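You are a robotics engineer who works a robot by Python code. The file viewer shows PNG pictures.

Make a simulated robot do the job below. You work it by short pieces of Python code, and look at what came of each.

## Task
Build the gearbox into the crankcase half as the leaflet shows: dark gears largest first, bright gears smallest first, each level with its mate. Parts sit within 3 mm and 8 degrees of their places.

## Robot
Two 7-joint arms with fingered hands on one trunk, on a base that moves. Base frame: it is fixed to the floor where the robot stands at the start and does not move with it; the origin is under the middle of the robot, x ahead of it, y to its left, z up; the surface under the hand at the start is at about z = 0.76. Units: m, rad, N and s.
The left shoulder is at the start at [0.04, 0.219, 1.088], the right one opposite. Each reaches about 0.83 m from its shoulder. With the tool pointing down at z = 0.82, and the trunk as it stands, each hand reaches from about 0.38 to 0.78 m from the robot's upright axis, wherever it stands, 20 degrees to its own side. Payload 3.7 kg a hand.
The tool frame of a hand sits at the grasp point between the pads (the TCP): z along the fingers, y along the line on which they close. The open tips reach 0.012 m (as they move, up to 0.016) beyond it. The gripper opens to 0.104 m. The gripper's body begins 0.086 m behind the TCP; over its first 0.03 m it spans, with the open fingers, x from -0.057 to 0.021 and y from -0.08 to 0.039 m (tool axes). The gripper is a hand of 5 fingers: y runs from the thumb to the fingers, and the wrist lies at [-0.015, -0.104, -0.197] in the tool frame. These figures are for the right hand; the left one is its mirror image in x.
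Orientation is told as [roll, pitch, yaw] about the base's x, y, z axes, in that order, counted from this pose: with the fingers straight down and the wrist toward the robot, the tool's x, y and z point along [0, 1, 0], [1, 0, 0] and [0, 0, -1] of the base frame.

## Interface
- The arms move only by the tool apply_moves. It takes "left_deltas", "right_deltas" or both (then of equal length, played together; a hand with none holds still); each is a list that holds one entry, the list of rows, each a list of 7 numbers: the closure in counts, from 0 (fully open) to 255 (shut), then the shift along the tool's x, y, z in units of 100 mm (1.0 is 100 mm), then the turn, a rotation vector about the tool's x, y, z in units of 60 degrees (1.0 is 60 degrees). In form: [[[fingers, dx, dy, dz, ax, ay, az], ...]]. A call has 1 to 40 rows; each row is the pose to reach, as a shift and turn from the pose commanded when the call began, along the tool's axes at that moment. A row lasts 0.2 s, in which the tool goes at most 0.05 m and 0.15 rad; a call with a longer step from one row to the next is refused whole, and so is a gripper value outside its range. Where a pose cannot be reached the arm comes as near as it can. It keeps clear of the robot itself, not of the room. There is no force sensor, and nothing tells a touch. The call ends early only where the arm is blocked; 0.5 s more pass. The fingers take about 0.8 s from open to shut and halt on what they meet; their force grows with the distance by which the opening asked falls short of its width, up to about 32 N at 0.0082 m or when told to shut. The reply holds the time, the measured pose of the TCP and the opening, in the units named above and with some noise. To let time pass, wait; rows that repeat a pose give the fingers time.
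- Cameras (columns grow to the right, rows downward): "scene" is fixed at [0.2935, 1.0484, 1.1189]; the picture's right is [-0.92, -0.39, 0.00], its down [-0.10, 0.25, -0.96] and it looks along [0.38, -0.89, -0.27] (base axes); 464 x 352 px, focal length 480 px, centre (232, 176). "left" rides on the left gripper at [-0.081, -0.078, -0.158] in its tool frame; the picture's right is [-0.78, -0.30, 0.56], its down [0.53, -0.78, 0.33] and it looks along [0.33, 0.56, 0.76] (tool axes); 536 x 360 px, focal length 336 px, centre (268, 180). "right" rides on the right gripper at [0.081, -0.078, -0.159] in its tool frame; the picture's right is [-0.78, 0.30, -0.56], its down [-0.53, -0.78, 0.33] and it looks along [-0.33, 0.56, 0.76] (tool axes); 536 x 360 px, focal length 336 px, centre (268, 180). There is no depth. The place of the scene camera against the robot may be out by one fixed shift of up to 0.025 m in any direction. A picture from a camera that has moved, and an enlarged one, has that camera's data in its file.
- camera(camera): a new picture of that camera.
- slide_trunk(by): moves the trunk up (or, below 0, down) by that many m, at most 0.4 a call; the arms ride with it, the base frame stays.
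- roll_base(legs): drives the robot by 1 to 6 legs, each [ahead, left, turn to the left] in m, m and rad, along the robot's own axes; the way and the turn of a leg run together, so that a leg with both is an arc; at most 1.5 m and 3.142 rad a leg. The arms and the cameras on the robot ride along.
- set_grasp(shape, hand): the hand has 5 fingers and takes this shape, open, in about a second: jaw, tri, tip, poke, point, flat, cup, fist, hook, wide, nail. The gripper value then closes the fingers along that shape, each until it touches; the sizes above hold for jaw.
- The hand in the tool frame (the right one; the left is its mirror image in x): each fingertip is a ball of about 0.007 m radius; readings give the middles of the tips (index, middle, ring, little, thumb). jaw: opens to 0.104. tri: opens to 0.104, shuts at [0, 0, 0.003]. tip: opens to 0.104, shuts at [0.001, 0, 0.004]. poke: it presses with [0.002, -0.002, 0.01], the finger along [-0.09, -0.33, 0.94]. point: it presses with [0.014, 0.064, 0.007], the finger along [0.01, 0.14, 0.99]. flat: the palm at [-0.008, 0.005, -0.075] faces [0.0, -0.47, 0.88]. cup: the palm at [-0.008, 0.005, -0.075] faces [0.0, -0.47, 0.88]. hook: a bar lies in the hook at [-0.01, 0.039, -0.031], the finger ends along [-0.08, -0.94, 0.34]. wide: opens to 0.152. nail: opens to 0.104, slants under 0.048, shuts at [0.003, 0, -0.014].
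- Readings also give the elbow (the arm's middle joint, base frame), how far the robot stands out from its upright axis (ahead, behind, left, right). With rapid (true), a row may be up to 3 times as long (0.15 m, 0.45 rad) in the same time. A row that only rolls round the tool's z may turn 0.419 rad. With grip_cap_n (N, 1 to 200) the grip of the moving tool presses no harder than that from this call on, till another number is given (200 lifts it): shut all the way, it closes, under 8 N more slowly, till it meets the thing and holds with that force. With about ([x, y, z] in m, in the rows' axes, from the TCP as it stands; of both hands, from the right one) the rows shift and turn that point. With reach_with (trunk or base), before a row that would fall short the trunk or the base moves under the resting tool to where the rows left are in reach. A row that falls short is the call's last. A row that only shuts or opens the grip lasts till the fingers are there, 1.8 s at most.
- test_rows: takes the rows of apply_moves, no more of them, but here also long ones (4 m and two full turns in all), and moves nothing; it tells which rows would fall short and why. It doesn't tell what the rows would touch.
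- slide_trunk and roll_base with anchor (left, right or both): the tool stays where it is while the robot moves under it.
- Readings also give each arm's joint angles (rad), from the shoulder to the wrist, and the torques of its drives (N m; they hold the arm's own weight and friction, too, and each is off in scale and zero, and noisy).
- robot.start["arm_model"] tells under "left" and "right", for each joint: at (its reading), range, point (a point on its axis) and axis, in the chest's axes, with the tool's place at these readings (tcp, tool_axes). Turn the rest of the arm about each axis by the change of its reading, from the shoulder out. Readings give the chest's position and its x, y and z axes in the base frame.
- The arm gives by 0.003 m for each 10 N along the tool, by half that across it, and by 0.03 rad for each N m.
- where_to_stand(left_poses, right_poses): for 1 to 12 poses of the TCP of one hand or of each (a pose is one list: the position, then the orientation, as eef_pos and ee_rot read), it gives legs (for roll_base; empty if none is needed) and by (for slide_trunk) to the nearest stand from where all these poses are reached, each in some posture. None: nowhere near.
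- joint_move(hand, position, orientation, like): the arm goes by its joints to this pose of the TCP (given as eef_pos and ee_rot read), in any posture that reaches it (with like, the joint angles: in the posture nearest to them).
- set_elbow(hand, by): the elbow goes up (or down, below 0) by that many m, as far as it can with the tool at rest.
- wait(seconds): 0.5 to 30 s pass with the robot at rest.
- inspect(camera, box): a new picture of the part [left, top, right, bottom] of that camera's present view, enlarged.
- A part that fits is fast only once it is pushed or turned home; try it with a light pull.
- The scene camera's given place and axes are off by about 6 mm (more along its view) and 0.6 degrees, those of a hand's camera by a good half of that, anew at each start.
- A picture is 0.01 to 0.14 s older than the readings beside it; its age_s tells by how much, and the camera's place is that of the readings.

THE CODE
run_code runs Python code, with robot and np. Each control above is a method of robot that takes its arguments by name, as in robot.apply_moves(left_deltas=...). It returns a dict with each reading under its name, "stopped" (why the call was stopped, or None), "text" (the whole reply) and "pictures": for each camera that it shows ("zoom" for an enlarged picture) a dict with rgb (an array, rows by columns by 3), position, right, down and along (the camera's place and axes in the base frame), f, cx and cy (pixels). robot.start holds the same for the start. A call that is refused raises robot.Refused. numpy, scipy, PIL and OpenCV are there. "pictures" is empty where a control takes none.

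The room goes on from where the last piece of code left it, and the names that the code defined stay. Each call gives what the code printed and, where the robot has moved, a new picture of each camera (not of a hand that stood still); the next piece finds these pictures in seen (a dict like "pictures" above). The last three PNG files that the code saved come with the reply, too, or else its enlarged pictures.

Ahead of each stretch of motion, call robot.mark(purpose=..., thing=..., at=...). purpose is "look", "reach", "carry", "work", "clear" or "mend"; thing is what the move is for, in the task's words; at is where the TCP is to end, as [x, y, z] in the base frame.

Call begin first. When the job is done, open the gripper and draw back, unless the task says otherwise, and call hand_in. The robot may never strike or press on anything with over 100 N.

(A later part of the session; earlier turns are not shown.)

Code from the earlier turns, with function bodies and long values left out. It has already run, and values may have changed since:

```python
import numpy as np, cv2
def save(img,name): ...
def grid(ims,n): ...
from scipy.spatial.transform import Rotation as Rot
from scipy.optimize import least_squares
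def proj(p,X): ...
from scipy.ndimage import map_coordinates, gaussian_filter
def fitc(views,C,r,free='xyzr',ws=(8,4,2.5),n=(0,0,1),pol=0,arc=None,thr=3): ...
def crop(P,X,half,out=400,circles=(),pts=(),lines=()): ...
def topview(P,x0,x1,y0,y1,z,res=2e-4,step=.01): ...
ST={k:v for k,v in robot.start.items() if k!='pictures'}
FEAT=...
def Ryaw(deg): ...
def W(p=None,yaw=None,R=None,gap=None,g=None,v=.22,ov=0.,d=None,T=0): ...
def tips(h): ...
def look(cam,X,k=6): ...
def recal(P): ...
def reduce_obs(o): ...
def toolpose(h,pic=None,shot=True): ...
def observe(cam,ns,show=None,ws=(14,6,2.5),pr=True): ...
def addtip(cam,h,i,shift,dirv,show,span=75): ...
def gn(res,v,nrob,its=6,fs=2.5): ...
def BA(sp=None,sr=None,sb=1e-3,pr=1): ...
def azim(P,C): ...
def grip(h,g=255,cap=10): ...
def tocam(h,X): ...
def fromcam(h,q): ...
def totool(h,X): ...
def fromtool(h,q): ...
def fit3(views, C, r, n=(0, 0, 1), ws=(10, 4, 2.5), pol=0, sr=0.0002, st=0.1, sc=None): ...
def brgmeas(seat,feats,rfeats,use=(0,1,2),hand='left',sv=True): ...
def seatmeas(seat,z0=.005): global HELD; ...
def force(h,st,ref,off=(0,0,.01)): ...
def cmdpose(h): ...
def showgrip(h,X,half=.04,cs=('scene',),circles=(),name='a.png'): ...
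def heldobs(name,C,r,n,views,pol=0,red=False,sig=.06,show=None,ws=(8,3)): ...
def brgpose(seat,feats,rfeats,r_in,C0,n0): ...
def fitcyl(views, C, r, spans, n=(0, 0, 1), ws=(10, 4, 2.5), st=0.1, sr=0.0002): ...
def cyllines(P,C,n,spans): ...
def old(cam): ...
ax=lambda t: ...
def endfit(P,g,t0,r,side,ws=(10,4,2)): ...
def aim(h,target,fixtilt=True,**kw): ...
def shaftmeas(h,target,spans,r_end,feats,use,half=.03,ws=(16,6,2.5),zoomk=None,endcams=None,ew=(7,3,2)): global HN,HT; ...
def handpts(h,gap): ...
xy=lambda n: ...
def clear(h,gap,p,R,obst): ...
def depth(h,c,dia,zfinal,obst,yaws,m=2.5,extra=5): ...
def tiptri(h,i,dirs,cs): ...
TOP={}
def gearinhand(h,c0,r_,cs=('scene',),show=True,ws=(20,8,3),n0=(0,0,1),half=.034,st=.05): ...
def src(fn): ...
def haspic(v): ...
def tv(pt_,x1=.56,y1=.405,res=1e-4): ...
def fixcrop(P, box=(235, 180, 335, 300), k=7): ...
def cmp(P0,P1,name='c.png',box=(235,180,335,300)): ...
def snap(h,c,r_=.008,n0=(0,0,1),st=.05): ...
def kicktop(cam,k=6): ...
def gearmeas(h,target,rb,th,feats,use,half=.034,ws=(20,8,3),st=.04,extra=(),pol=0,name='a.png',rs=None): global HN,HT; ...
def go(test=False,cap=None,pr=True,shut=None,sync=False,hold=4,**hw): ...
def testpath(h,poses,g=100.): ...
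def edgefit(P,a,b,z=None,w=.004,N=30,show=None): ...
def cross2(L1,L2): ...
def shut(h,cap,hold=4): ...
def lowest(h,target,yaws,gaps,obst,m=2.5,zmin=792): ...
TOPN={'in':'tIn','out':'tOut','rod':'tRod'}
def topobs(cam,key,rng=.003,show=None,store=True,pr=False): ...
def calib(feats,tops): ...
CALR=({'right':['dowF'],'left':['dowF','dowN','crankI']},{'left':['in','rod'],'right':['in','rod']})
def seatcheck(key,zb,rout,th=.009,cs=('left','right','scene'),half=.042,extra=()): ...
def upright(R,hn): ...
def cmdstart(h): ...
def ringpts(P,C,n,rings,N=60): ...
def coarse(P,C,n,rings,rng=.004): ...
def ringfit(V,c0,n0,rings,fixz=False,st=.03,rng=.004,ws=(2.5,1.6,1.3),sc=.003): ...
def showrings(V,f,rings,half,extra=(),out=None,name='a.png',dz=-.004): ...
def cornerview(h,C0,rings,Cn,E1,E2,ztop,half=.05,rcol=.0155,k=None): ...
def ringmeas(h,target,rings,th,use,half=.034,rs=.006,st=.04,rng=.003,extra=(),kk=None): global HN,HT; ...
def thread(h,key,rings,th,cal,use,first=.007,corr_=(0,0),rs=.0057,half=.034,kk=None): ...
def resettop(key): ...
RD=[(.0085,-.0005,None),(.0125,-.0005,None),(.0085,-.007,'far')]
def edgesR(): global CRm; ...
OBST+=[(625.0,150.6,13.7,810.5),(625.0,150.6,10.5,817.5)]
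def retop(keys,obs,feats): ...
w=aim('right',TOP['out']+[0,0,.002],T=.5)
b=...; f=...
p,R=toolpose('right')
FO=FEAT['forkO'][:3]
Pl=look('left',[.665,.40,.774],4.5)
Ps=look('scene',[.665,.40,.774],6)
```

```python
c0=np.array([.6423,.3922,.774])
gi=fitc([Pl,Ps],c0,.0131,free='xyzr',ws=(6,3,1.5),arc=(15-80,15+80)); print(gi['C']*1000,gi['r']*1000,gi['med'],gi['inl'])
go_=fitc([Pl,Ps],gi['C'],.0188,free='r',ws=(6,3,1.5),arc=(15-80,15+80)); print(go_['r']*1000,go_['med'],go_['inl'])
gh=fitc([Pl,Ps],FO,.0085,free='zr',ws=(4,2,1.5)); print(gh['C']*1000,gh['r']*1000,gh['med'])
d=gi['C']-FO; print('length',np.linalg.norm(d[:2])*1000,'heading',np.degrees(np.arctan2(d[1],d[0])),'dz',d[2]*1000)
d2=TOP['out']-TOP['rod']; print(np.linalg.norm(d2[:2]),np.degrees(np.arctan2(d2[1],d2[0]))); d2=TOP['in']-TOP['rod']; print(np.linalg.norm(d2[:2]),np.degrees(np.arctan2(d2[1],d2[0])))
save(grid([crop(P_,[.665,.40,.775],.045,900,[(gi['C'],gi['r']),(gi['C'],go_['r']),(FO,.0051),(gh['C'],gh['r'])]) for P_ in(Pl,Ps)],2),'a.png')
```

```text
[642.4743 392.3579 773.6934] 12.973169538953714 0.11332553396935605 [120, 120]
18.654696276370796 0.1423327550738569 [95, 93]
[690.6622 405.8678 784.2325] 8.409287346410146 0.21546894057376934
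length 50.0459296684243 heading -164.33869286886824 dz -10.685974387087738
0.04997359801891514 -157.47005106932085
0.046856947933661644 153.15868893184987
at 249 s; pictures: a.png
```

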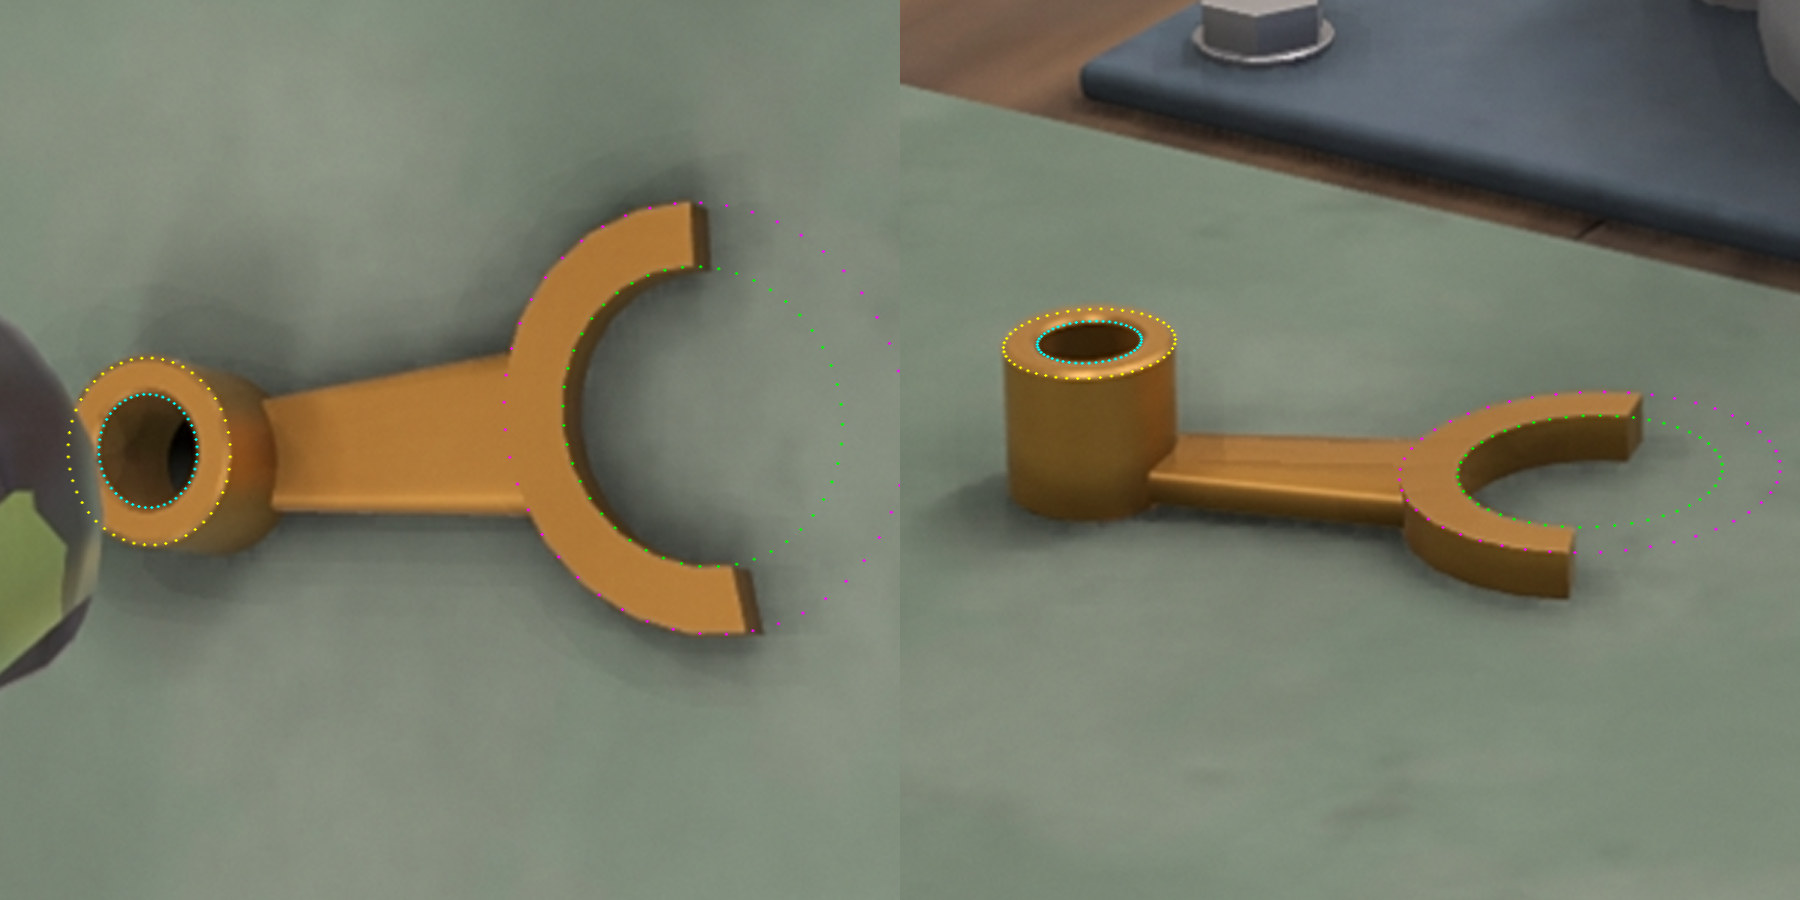

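```python
def cpts(curves,step=.0007):
    X=[];T=[]
    for c,r_,arc in curves:
        a0,a1=np.radians(arc if arc else (0,359)); th=np.linspace(a0,a1,max(12,int((a1-a0)*r_/step)))
        X.append(np.array(c)+r_*np.c_[np.cos(th),np.sin(th),0*th]); T.append(np.c_[-np.sin(th),np.cos(th),0*th])
    return np.vstack(X),np.vstack(T)
def mproj(P,O,Rm,X,T):
    A=proj(P,O+X@Rm.T); t=proj(P,O+(X+T*1e-5)@Rm.T)-A; Nn=np.c_[t[:,1],-t[:,0]]; return A,Nn/np.linalg.norm(Nn,axis=1,keepdims=True)
def modelfit(V,O,Rm,curves,rng=.003,ws=(8,4,2,1.5),sp=.003,sr=(.04,.04,.1),thr=3):
    X,T=cpts(curves); O0=np.array(O,float); R0=Rm; G=[]; sh=[]
    for P in V:
        I=gaussian_filter(P['rgb'].astype(float),(.9,.9,0)); gy,gx=np.gradient(I,axis=(0,1)); G.append((gx,gy))
    def gm(g,Q,Nn):
        co=[Q[...,1]-.5,Q[...,0]-.5]; return np.sqrt(np.mean([(map_coordinates(g[0][...,k],co,order=1)*Nn[...,0]+map_coordinates(g[1][...,k],co,order=1)*Nn[...,1])**2 for k in range(3)],0))
    for P,g in zip(V,G):
        A,Nn=mproj(P,O0,R0,X[::2],T[::2]); w=rng*P['f']/np.linalg.norm(O0-P['position']); S_=np.stack(np.meshgrid(*[np.arange(-w,w+.01,1.5)]*2),-1).reshape(-1,2)
        sh.append(S_[np.sqrt(gm(g,A[None]+S_[:,None],Nn[None])).mean(1).argmax()])
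    v=np.zeros(6); pose_=lambda v:(O0+v[:3],Rot.from_rotvec(v[3:]).as_matrix()@R0)
    for it,w in enumerate(ws):
        E=[]
        for P,g,s in zip(V,G,sh):
            A,Nn=mproj(P,*pose_(v),X,T); A=A+(s if it==0 else 0); ss=np.arange(-w,w+.01,.2)
            m=gm(g,A[:,None]+ss[None,:,None]*Nn[:,None],Nn[:,None]); j=(m*np.exp(-.5*(ss/(1.3*w))**2)).argmax(1); ok=(j>0)&(j<len(ss)-1)&(m[np.arange(len(j)),j]>thr/1.5)
            E.append((P,ok,(A+ss[j][:,None]*Nn)[ok],Nn[ok]))
        rs_=lambda v:[((proj(P,pose_(v)[0]+X[ok]@pose_(v)[1].T)-e)*Nn).sum(1) for P,ok,e,Nn in E]
        def F(v):
            e=np.concatenate(rs_(v)); fs=max(.35,w/6); return np.r_[np.sign(e)*fs*np.sqrt(np.log1p((e/fs)**2)),v[:3]/sp*.5,v[3:]/np.array(sr)*.5]
        v=least_squares(F,v,x_scale=[1e-4]*3+[1e-2]*3).x
    O,Rm=pose_(v); return dict(O=O,R=Rm,tilt=np.degrees(Rm[:2,2]),head=np.degrees(np.arctan2(Rm[1,0],Rm[0,0])),med=[(len(e),round(float(np.median(np.abs(e))),2)) for e in rs_(v)],X=X)
def showmodel(V,f,c,half,extra=(),name='a.png'):
    ims=[]; out=600 if len(V)>2 else 850
    for P in V:
        im=crop(P,c,half,out,[(q[0],q[1]) for q in [(np.zeros(3)+[0,0,-9],1e-4)]+list(extra)]); cc=proj(P,c); s=out/(2*half*P['f']/np.linalg.norm(np.array(c)-P['position']))
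        for q in proj(P,f['O']+f['X'][::2]@f['R'].T): cv2.circle(im,tuple(int(x) for x in np.round(((q-cc)*s+out/2-.5)*16)),14,(0,255,0),-1,cv2.LINE_AA,4)
        ims.append(im)
    save(grid(ims,len(ims)),name)
Rz=lambda a:Rot.from_euler('z',a,degrees=True).as_matrix()
FKO=[((0,0,.0154),.0051,None),((0,0,.0153),.0084,None),((.05,0,.00475),.013,(90,270)),((.05,0,.00475),.01865,(90,155)),((.05,0,.00475),.01865,(205,270))]
ff=modelfit([Pl,Ps],np.r_[FO[:2],.769],Rz(-164.3),FKO); print({k:v for k,v in ff.items() if k not in'XR'})
OBST+=[(620.5,110.7,23.5,810.5),(620.5,110.7,12.5,817.5)]
OB2=[o for o in OBST if abs(o[0]-666.7)>1]
HT=np.array([0,.001,.0125]); HN=np.array([0,0,-1.]); lowest('left',TOP['rod'],range(-100,1,10),(9,20),OB2,zmin=808)
```

```text
{'O': array([0.6906, 0.4059, 0.769 ]), 'tilt': array([-0.0566, -0.0446]), 'head': np.float64(-164.31200140814502), 'med': [(235, 0.11), (238, 0.12)]}
left -100:808 -90:808 -80:808 -70:808 -60:808 -50:808 -40:819 -30:828 -20:826 -10:816 0:808
at 249 s; pictures: none, as the robot has not moved
```

```python
OBSR=np.array([.599,-.121,1.032]); R1=Ryaw(-74.3)
pt=np.r_[ff['O'][:2]-(R1@np.array([0,.0013,0]))[:2],.785]
wl=[W(np.r_[pt[:2],.84],R=R1,gap=.031,v=.2),W(pt,v=.1,ov=.35)]
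wr=[W(d=[0,-.01,.02],T=.4),W(OBSR,yaw=52,gap=.058,v=.22,ov=.8)]
pl=go(left=wl,right=wr,test=True,sync=True)
robot.mark(purpose='reach',thing='orange fork',at=[float(x) for x in pt])
go(left=wl,right=wr,sync=True)
observe('left',['forkO','dowel1'],ws=(24,10,3)); observe('right',['dowF','dowN','crankI','drumH'],ws=(20,8,3),pr=False)
for k in('in','out','rod'): topobs('right',k)
BA(pr=0); print(toolpose('left')[0]*1000,totool('left',FEAT['forkO'][:3])*1000)
V=showgrip('left',FEAT['forkO'][:3],.045,circles=[(FEAT['forkO'][:3],.0051)])
```

```text
15 rows every row is in reach
left t 253.3 n 15 at [692.59 406.63 784.57] rpy [  0.17  -0.22 -74.04] err [ 2.32 -0.51 -0.43] [-0.16 -0.22  0.26] gap 0.0304 stopped None
right t 253.3 n 15 at [ 598.16 -119.26 1032.09] rpy [ 0.3  -0.13 52.28] err [-0.84  1.74  0.09] [0.29 0.15 0.28] gap 0.0574 stopped None
left forkO ok [ 0.73 -0.34] dr 0.06 med 0.13 [108]
left dowel1 BAD [ 0.48 -1.88] dr -0.32 med 0.63 [53]
[692.1484 406.8001 784.2184] [-1.6815  0.5333 -0.1818]
at 253 s; pictures: scene, right, left, a.png
```

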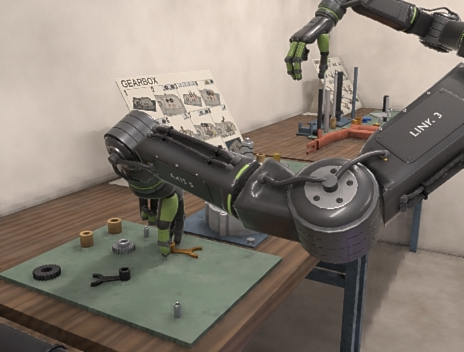

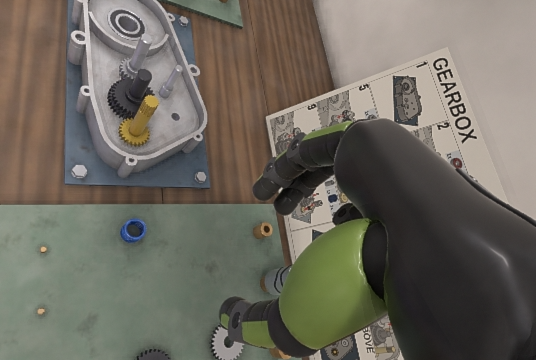

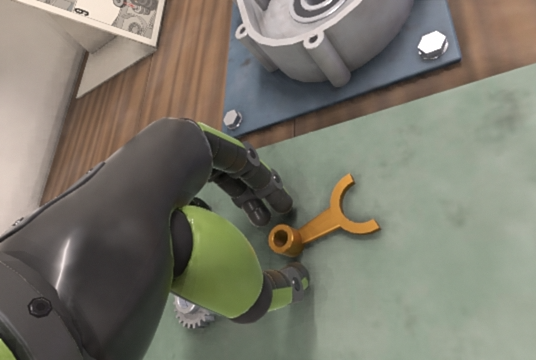

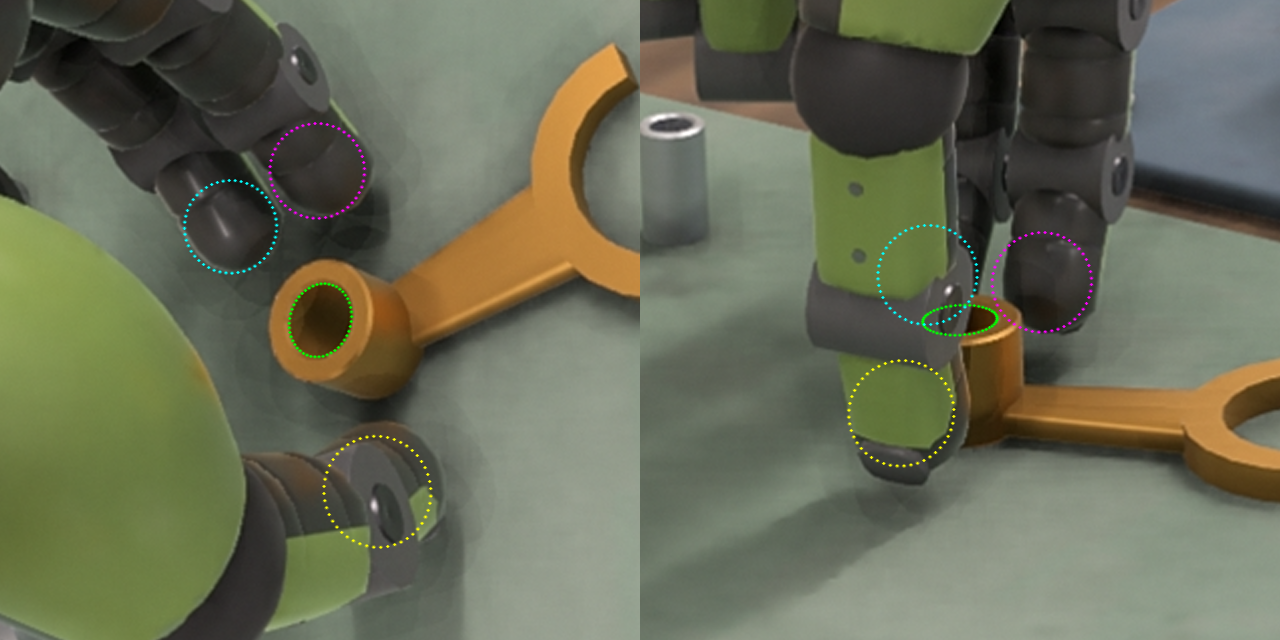

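```python
p,R=toolpose('left'); pt=np.r_[FEAT['forkO'][:2]-(R1@np.array([0,.001,0]))[:2],.781]
go(left=[W(pt,R=R1,gap=.026,T=.4)],shut='left',cap=6,hold=5)
def forkmeas(h,O,Rm,curves,use,half=.05,extra=(),kk=2.4,**kw):
    global FH
    c=O+Rm@[.022,0,.006]; V=[look(x,c,kk if x==h else 6) for x in use]; f=modelfit(V,O,Rm,curves,**kw); p,R=toolpose(h); FH=(R.T@(f['O']-p),R.T@f['R'])
    print('O',np.round(f['O']*1000,2),'claw',np.round((f['O']+f['R']@[curves[2][0][0],0,0])*1000,2),'tilt',np.round(f['tilt'],2),'head %.2f'%f['head'],f['med'],'in hand',np.round(FH[0]*1000,2))
    showmodel(V,f,c,half,extra); return f,V
ff,V=forkmeas('left',ff['O'],ff['R'],FKO,['left'],sp=.001,sr=(.02,.02,.2),ws=(14,7,3,1.5)); print((np.array(ST['left_fingertips'])[[0,1,4]]*1000).round(1).tolist())
```

```text
left t 256.1 n 2 at [689.12 406.87 781.04] rpy [  0.08   0.22 -74.37] err [-1.29  0.08  0.04] [ 0.24 -0.02 -0.07] gap 0.0099 stopped None
O [689.59 407.06 769.1 ] claw [641.68 392.79 768.37] tilt [-0.77 -0.36] head -163.41 [(237, 0.12)] in hand [ 0.49 -0.01 11.94]
[[-7.7, 10.2, 4.1], [8.9, 11.9, 4.2], [0.0, -14.0, 3.9]]
at 256 s; pictures: scene, left, a.png
```

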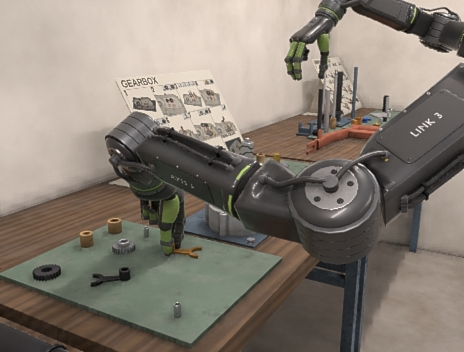

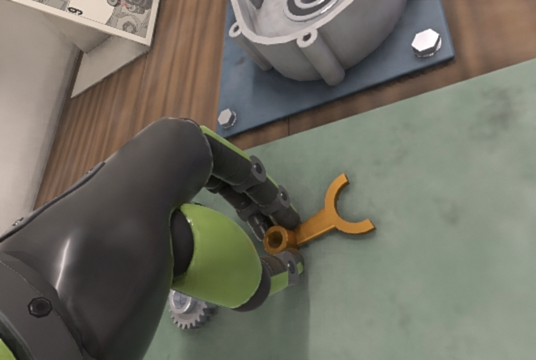

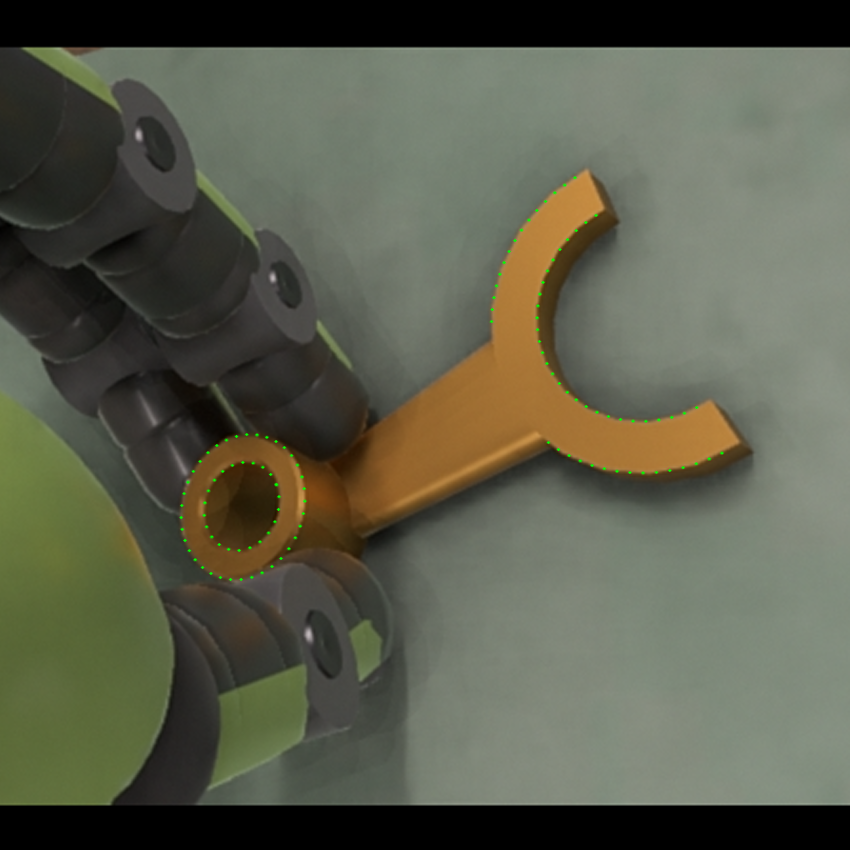

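```python
def forkaim(O,head,**kw):
    Rt=Rz(head)@FH[1].T; return W(np.array(O)-Rt@FH[0],R=Rt,**kw)
def forknow(h): p,R=toolpose(h); return p+R@FH[0],R@FH[1]
for k in TOP:
    if k in TOPN: TOP[k]=FEAT[TOPN[k]][:3].copy()
d2=TOP['out']-TOP['rod']; HO=np.degrees(np.arctan2(d2[1],d2[0])); print({k:v*1000 for k,v in TOP.items()},HO)
w=forkaim(TOP['rod']+[0,0,.008],HO,v=.08,ov=.12,T=.5); p,R=toolpose('left')
wl=[W(np.r_[p[:2],.89],v=.17),W(np.r_[w['p'][:2],.903],R=w['R'],ov=.55,v=.22),w]
pl=go(left=wl,test=True,sync=True); print(np.round([q[0]*1000 for q in pl['left'][1]]).tolist())
robot.mark(purpose='carry',thing='orange fork',at=[float(x) for x in w['p']])
go(left=wl,sync=True)
CALL=({'left':['drumH','D3','B4'],'right':['dowN','crankI','drumH']},{'left':['in','out'],'right':['in','out']})
calib(*CALL)
ff,V=forkmeas('left',*forknow('left'),FKO,['left','right'],extra=[(TOP['rod'],.0039),(TOP['out'],.0072)]); print('hub-rod',(ff['O']-TOP['rod'])*1000,'claw-shaft',(ff['O']+ff['R']@[.05,0,0]-TOP['out'])*1000)
```

```text
{'in': array([624.9634, 150.5599, 870.5289]), 'out': array([620.4879, 110.5972, 856.5535]), 'kick': array([615.6,  65.9, 872.8]), 'rod': array([666.7741, 129.5875, 852.7169])} -157.69258815075955
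15 rows every row is in reach
[[689.0, 408.0, 793.0], [689.0, 408.0, 820.0], [689.0, 403.0, 851.0], [687.0, 385.0, 879.0], [685.0, 357.0, 892.0], [682.0, 321.0, 894.0], [679.0, 281.0, 896.0], [675.0, 240.0, 898.0], [672.0, 201.0, 900.0], [670.0, 168.0, 901.0], [668.0, 143.0, 902.0], [667.0, 130.0, 903.0], [666.0, 129.0, 895.0], [666.0, 129.0, 880.0], [666.0, 129.0, 873.0]]
left t 259.6 n 15 at [666.57 129.12 870.53] rpy [ -0.91   0.17 -68.64] err [ 0.09 -0.32 -2.13] [0.02 0.17 0.01] gap 0.0108 stopped None
left D3 out of view
left B4 out of view
   used [('l', 'drumH'), ('r', 'dowN'), ('r', 'crankI'), ('r', 'drumH'), ('l', 'tIn'), ('l', 'tOut'), ('r', 'tIn'), ('r', 'tOut')]
O [666.7 128.2 858.4] claw [620.3  109.6  857.85] tilt [ 0.55 -3.08] head -158.16 [(112, 0.66), (138, 0.38)] in hand [-0.05 -0.42 12.56]
hub-rod [-0.0716 -1.3882  5.6862] claw-shaft [-0.1926 -1.0007  1.2948]
at 260 s; pictures: scene, left, a.png
```

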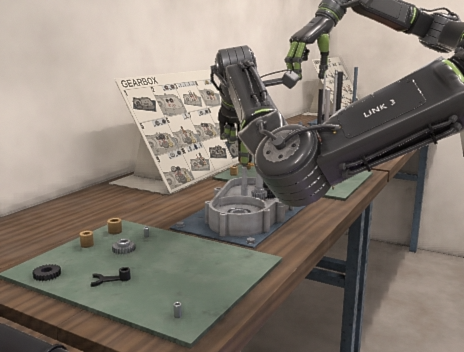

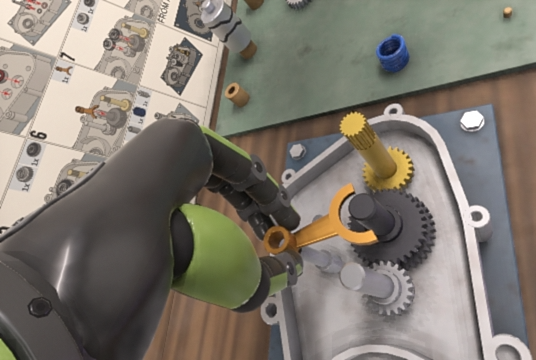

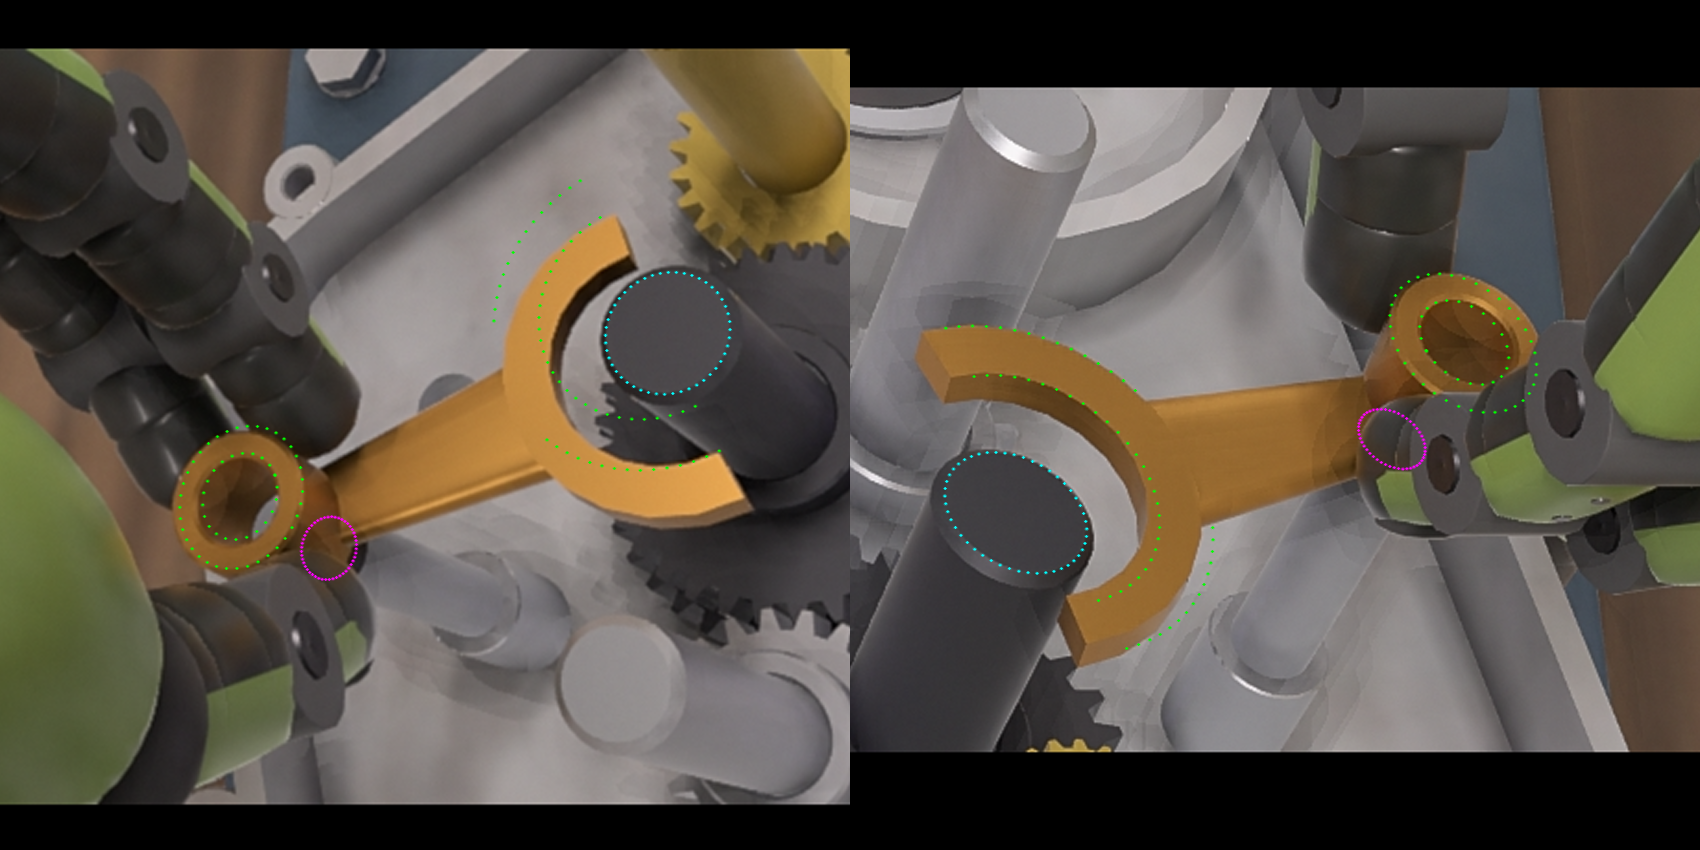

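```python
def multifit(V,O,Rm,curves,heads=(-6,-3,0,3,6),pitches=(-3,0,3,6),**kw):
    best=None
    for dh in heads:
        for dp in pitches:
            R0=Rz(dh)@Rm@Rot.from_euler('y',dp,degrees=True).as_matrix(); O0=O+Rm@[0,0,.008]-R0@[0,0,.008]
            try: f=modelfit(V,O0,R0,curves,rng=.0015,**kw)
            except Exception: continue
            s=sum(n/(m+.15) for n,m in f['med'])
            if best is None or s>best[0]: best=(s,f)
    return best[1]
f=multifit(V,*forknow('left'),FKO,heads=(0,3,6),pitches=(0,4,8))
ff,V=forkmeas('left',f['O'],f['R'],FKO,['left','right'],extra=[(TOP['rod'],.0039),(TOP['out'],.0072)],rng=.001,ws=(4,2,1.5)); print('hub-rod',(ff['O']-TOP['rod'])*1000,'claw-shaft',(ff['O']+ff['R']@[.05,0,0]-TOP['out'])*1000,(np.array(ST['left_fingertips'])[[0,1,4]]*1000).round(1).tolist())
```

```text
O [668.79 128.61 858.25] claw [621.4  113.64 852.74] tilt [-5.66 -3.05] head -162.47 [(231, 0.13), (211, 0.28)] in hand [ 2.04 -0.05 12.69]
hub-rod [ 2.0115 -0.9738  5.5295] claw-shaft [ 0.9103  3.0472 -3.8167] [[-8.9, 9.9, 3.9], [8.9, 11.9, 4.2], [0.0, -14.0, 3.9]]
at 260 s; pictures: a.png
```

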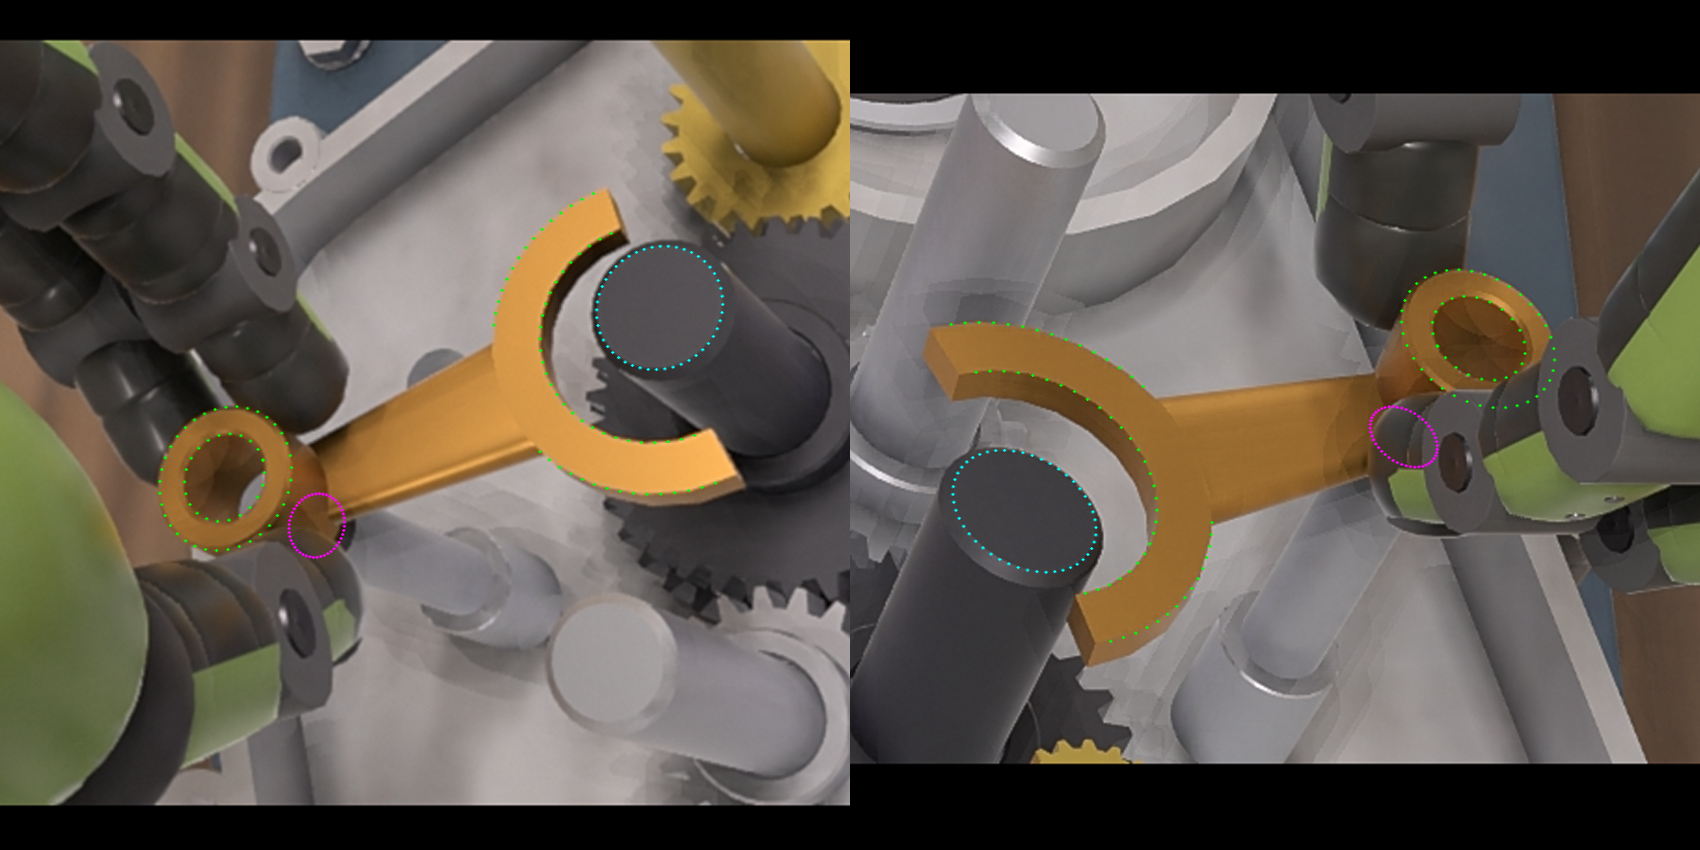

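```python
w=forkaim(TOP['rod']+[0,0,.0028],HO,T=.7)
go(left=[w]); calib(*CALL)
def forkrep(key): print('hub-rod',np.round((ff['O']-TOP['rod'])*1000,2),'claw-shaft',np.round((ff['O']+ff['R']@[FKL,0,0]-TOP[key])*1000,2))
FKL=.05
ff,V=forkmeas('left',*forknow('left'),FKO,['left','right'],extra=[(TOP['rod'],.0039),(TOP['out'],.0072)],rng=.002); forkrep('out')
```

```text
left t 261.5 n 4 at [666.83 130.64 869.47] rpy [ -7.34  -0.43 -63.9 ] err [0.46 1.15 1.11] [0.17 0.12 0.03] gap 0.01 stopped None
left D3 out of view
left B4 out of view
   used [('l', 'drumH'), ('r', 'dowN'), ('r', 'crankI'), ('r', 'drumH'), ('l', 'tIn'), ('l', 'tOut'), ('r', 'tIn'), ('r', 'tOut')]
O [668.87 129.58 856.24] claw [622.56 110.84 854.24] tilt [-1.21 -3.1 ] head -157.97 [(237, 0.28), (211, 0.28)] in hand [ 2.49  0.68 13.24]
hub-rod [ 2.1  -0.01  3.53] claw-shaft [ 2.07  0.24 -2.31]
at 262 s; pictures: scene, left, a.png
```

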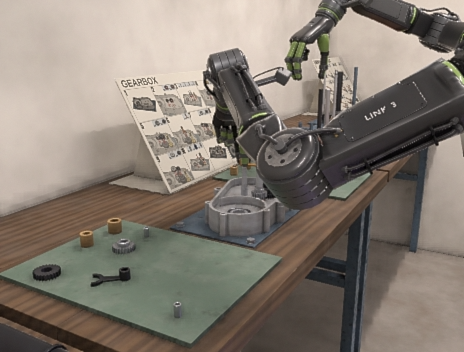

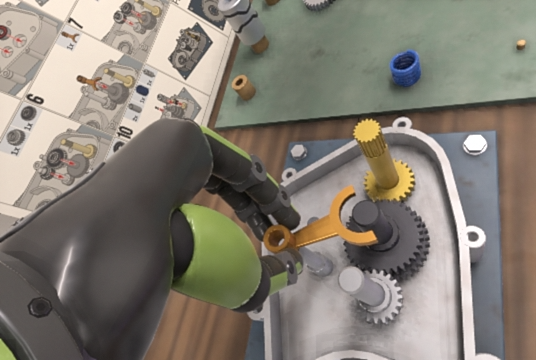

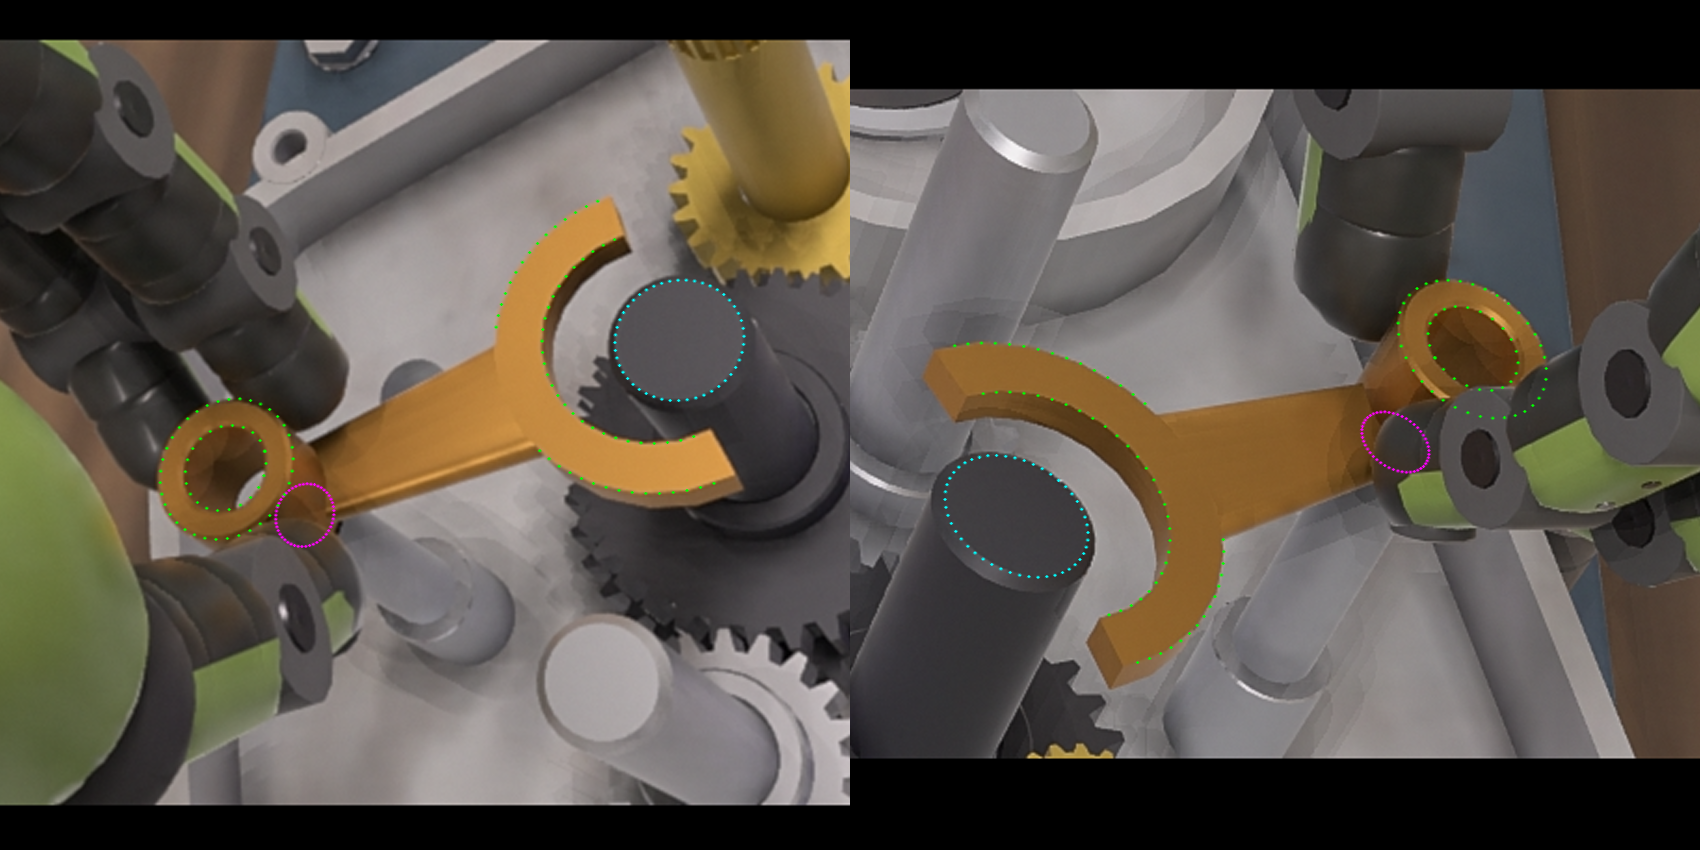

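```python
def forkaim(O,head,lead=0,**kw):
    Rt=Rz(head)@Rot.from_euler('y',-lead,degrees=True).as_matrix()@FH[1].T; return W(np.array(O)-Rt@FH[0],R=Rt,**kw)
ref=dict(ST); sft=np.array([-.0002,0,0])
go(left=[forkaim(TOP['rod']+sft+[0,0,.0022],HO,lead=1.2,T=.4),forkaim(TOP['rod']+sft+[0,0,-.006],HO,lead=1.2,T=.6,ov=.15)]); calib(*CALL)
f=multifit([look('left',forknow('left')[0]+forknow('left')[1]@[.022,0,.006],2.4)],*forknow('left'),FKO,heads=(-2,0,2),pitches=(0,2.5))
ff,V=forkmeas('left',f['O'],f['R'],FKO,['left','right'],extra=[(TOP['rod'],.0039),(TOP['out'],.0072)],rng=.002); forkrep('out'); print(force('left',ST,ref))
```

```text
left t 262.8 n 5 at [664.97 132.3  860.19] rpy [-10.92  -2.52 -63.77] err [-1.1   1.52  0.04] [ 0.1  -0.02 -0.23] gap 0.01 stopped None
left D3 out of view
   used [('l', 'B4'), ('r', 'dowN'), ('r', 'crankI'), ('r', 'drumH'), ('l', 'tIn'), ('l', 'tOut'), ('r', 'tIn'), ('r', 'tOut')]
O [665.65 130.42 848.18] claw [619.24 111.83 848.95] tilt [0.9  0.16] head -158.17 [(236, 0.29), (206, 0.11)] in hand [ 2.47  0.45 12.92]
hub-rod [-1.13  0.84 -4.54] claw-shaft [-1.25  1.24 -7.6 ]
(array([ 0. , -1.1, -0.9]), array([ 0.41, -0.14, -0.08, -0.24,  0.03, -0.01, -0.02]))
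at 263 s; pictures: scene, left, a.png
```

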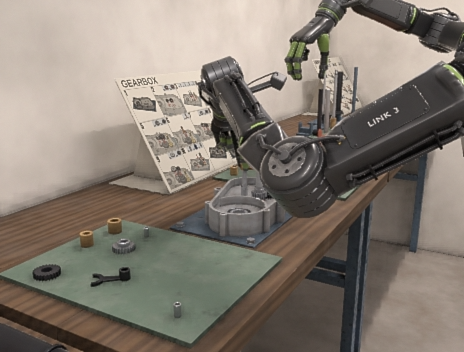

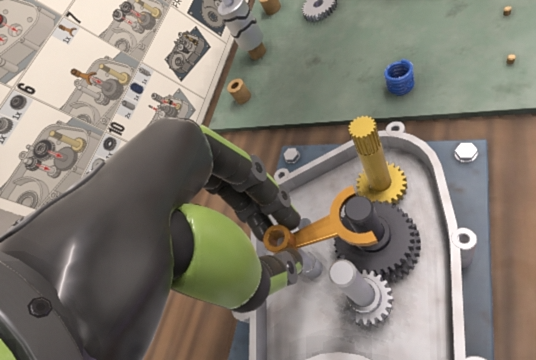

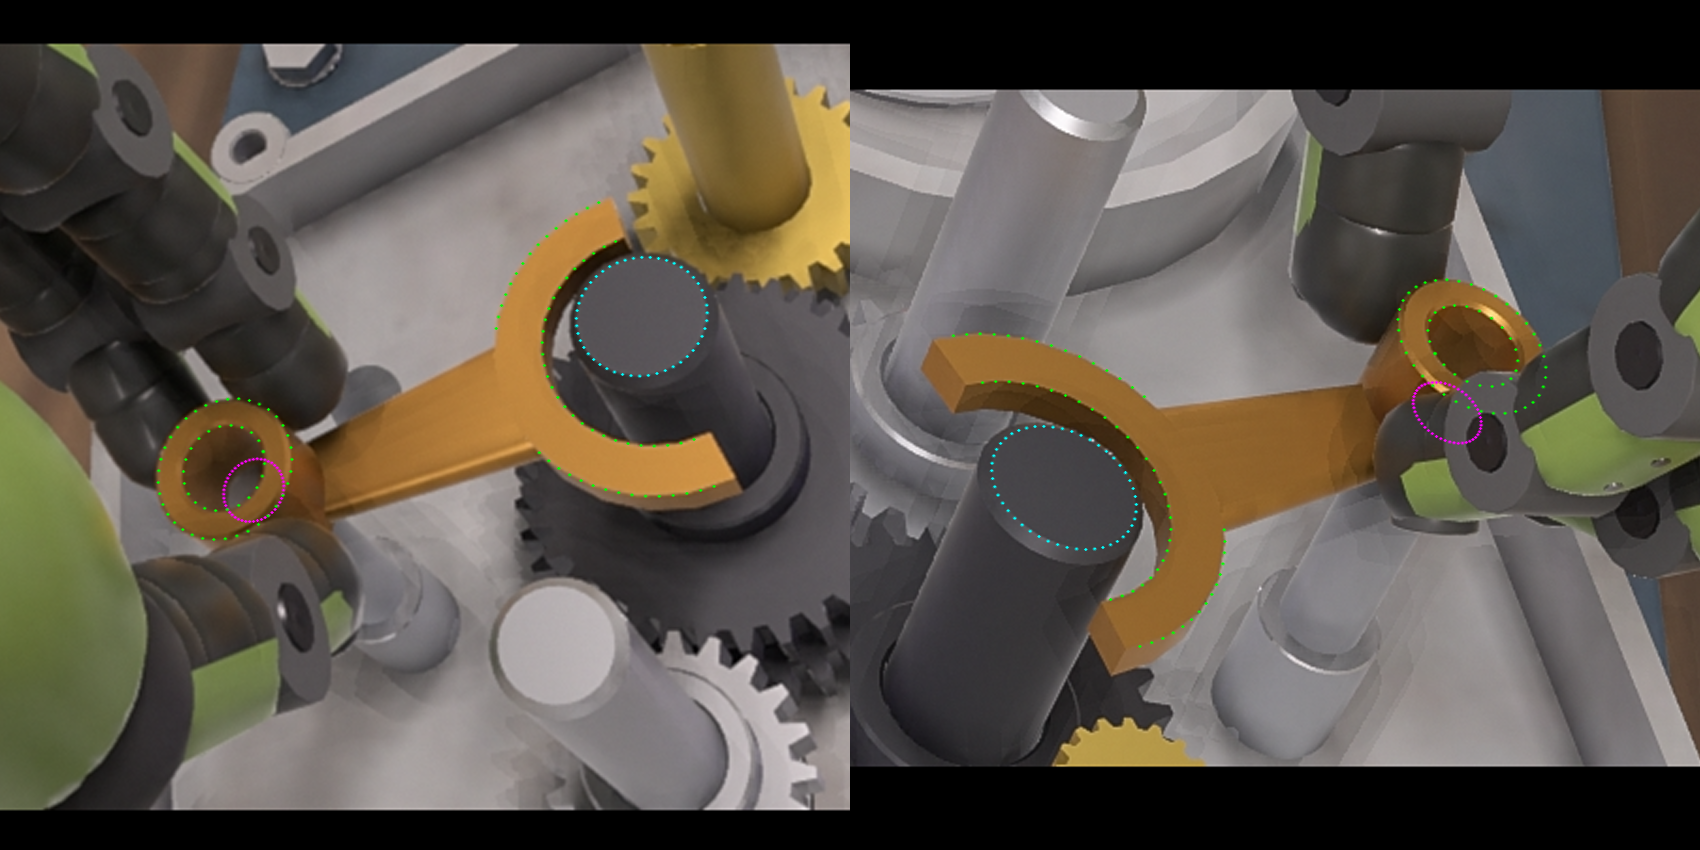

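```python
ROD0=np.r_[TOP['rod'][:2],.8205]; w=forkaim(ROD0,HO,v=.06)
print([round(clear('left',g_,w['p']*1000-[0,0,dz],w['R'],OB2),1) for dz in(0,10) for g_ in(10,22)])
go(left=[w]); calib(*CALL)
f=multifit([look('left',forknow('left')[0]+forknow('left')[1]@[.022,0,.006],2.4)],*forknow('left'),FKO,heads=(-2,0,2),pitches=(0,2.5))
COL=np.r_[TOP['out'][:2],.817]
ff,V=forkmeas('left',f['O'],f['R'],FKO,['left','right'],extra=[(TOP['rod'],.0039),(COL,.0125)],rng=.002); forkrep('out'); print(force('left',ST,ref))
```

```text
[np.float64(18.0), np.float64(16.2), np.float64(15.8), np.float64(12.6)]
left t 264.1 n 4 at [665.75 128.44 833.83] rpy [-10.05  -2.89 -63.28] err [-0.38 -2.04  0.22] [-0.08 -0.05  0.07] gap 0.01 stopped None
left D3 out of view
left B4 out of view
   used [('l', 'drumH'), ('r', 'dowN'), ('r', 'crankI'), ('r', 'drumH'), ('l', 'tIn'), ('l', 'tOut'), ('r', 'tIn'), ('r', 'tOut')]
O [667.05 128.13 819.31] claw [620.69 109.4  819.39] tilt [-0.12  0.54] head -157.99 [(187, 0.3), (117, 0.3)] in hand [ 2.61  0.58 13.23]
hub-rod [  0.28  -1.46 -33.4 ] claw-shaft [  0.2   -1.2  -37.16]
(array([ 0.3, -1.9, -1.9]), array([ 0.03,  0.27, -0.28,  0.57, -0.09,  0.01,  0.07]))
at 264 s; pictures: scene, left, a.png
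```

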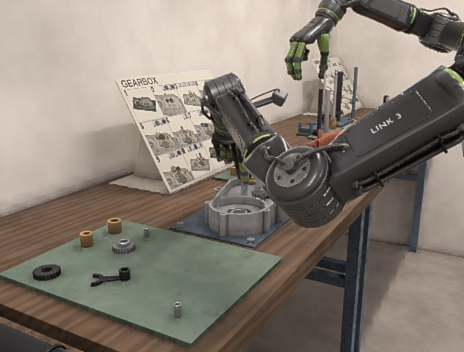

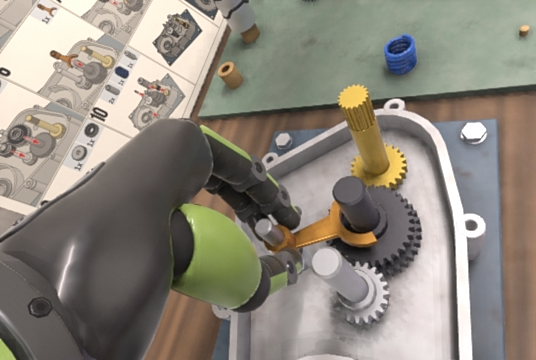

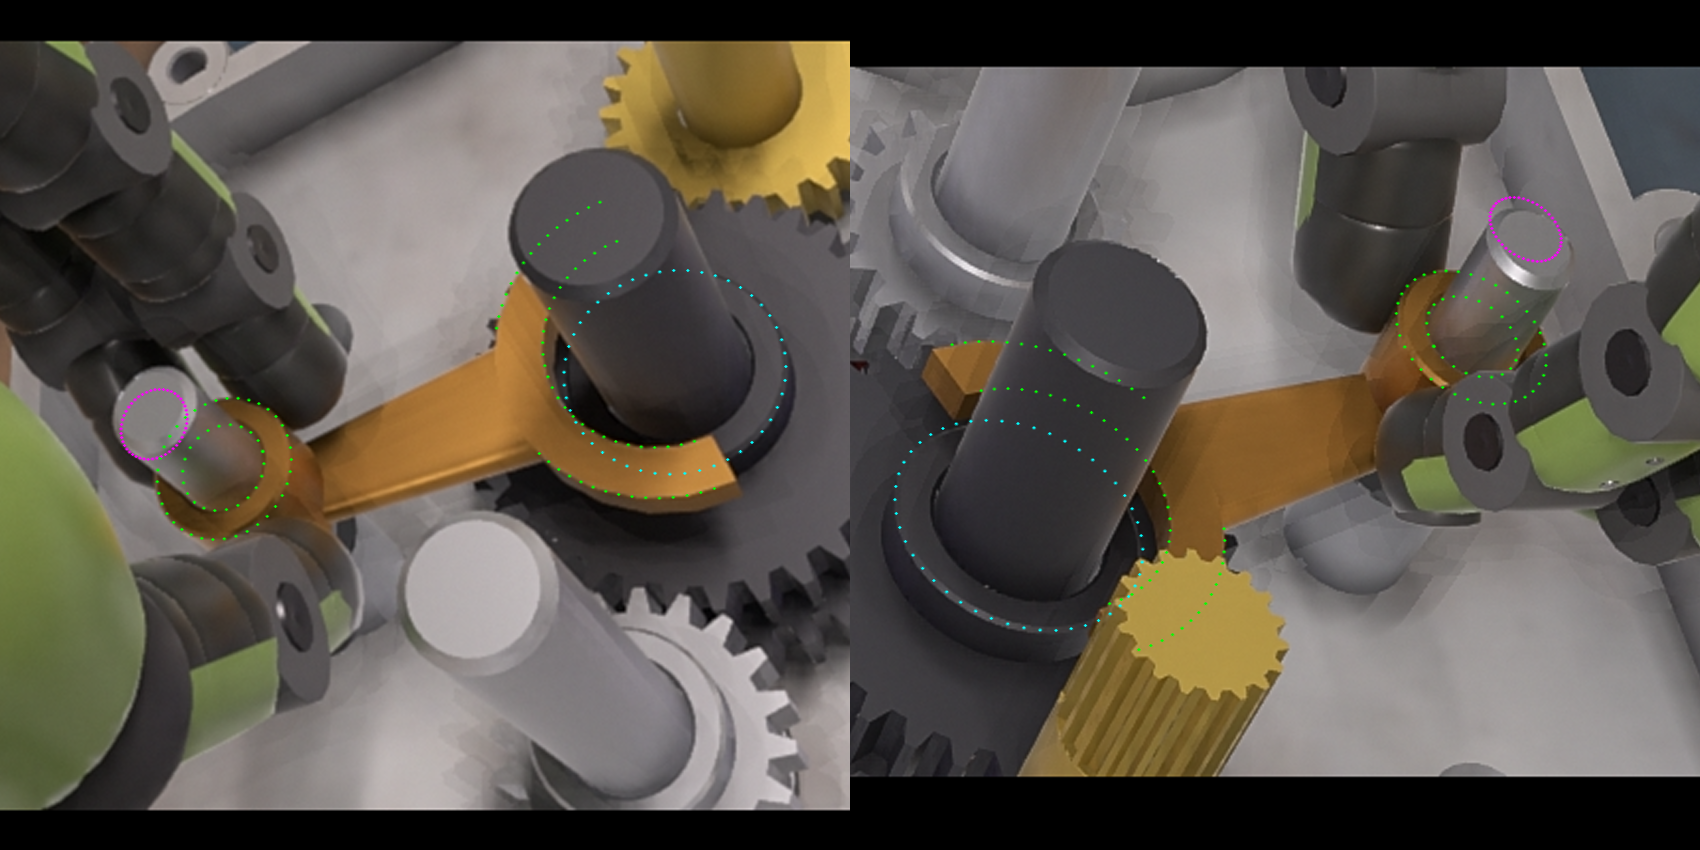

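```python
go(left=[W(d=[-.0002,.0013,-.0005],T=.4)]); calib(*CALL)
ff,V=forkmeas('left',*forknow('left'),FKO,['left','right'],extra=[(TOP['rod'],.0039),(COL,.0125)],rng=.0015); forkrep('out'); print(force('left',ST,ref))
```

```text
left t 264.8 n 2 at [665.02 130.71 830.66] rpy [-10.11  -2.95 -63.21] err [-1.03  0.27 -1.59] [-0.08  0.01  0.08] gap 0.01 stopped None
left D3 out of view
left B4 out of view
   used [('l', 'drumH'), ('r', 'dowN'), ('r', 'crankI'), ('r', 'drumH'), ('l', 'tIn'), ('l', 'tOut'), ('r', 'tIn'), ('r', 'tOut')]
O [666.51 130.31 818.48] claw [620.16 111.57 819.03] tilt [0.4 0.7] head -157.99 [(183, 0.3), (127, 0.3)] in hand [ 2.32  0.22 12.5 ]
hub-rod [ -0.26   0.72 -34.24] claw-shaft [ -0.33   0.98 -37.53]
(array([-0.2, -0.5, -0.7]), array([-0.08,  0.42, -0.07,  0.07,  0.03,  0.03, -0.02]))
at 265 s; pictures: scene, a.png
```

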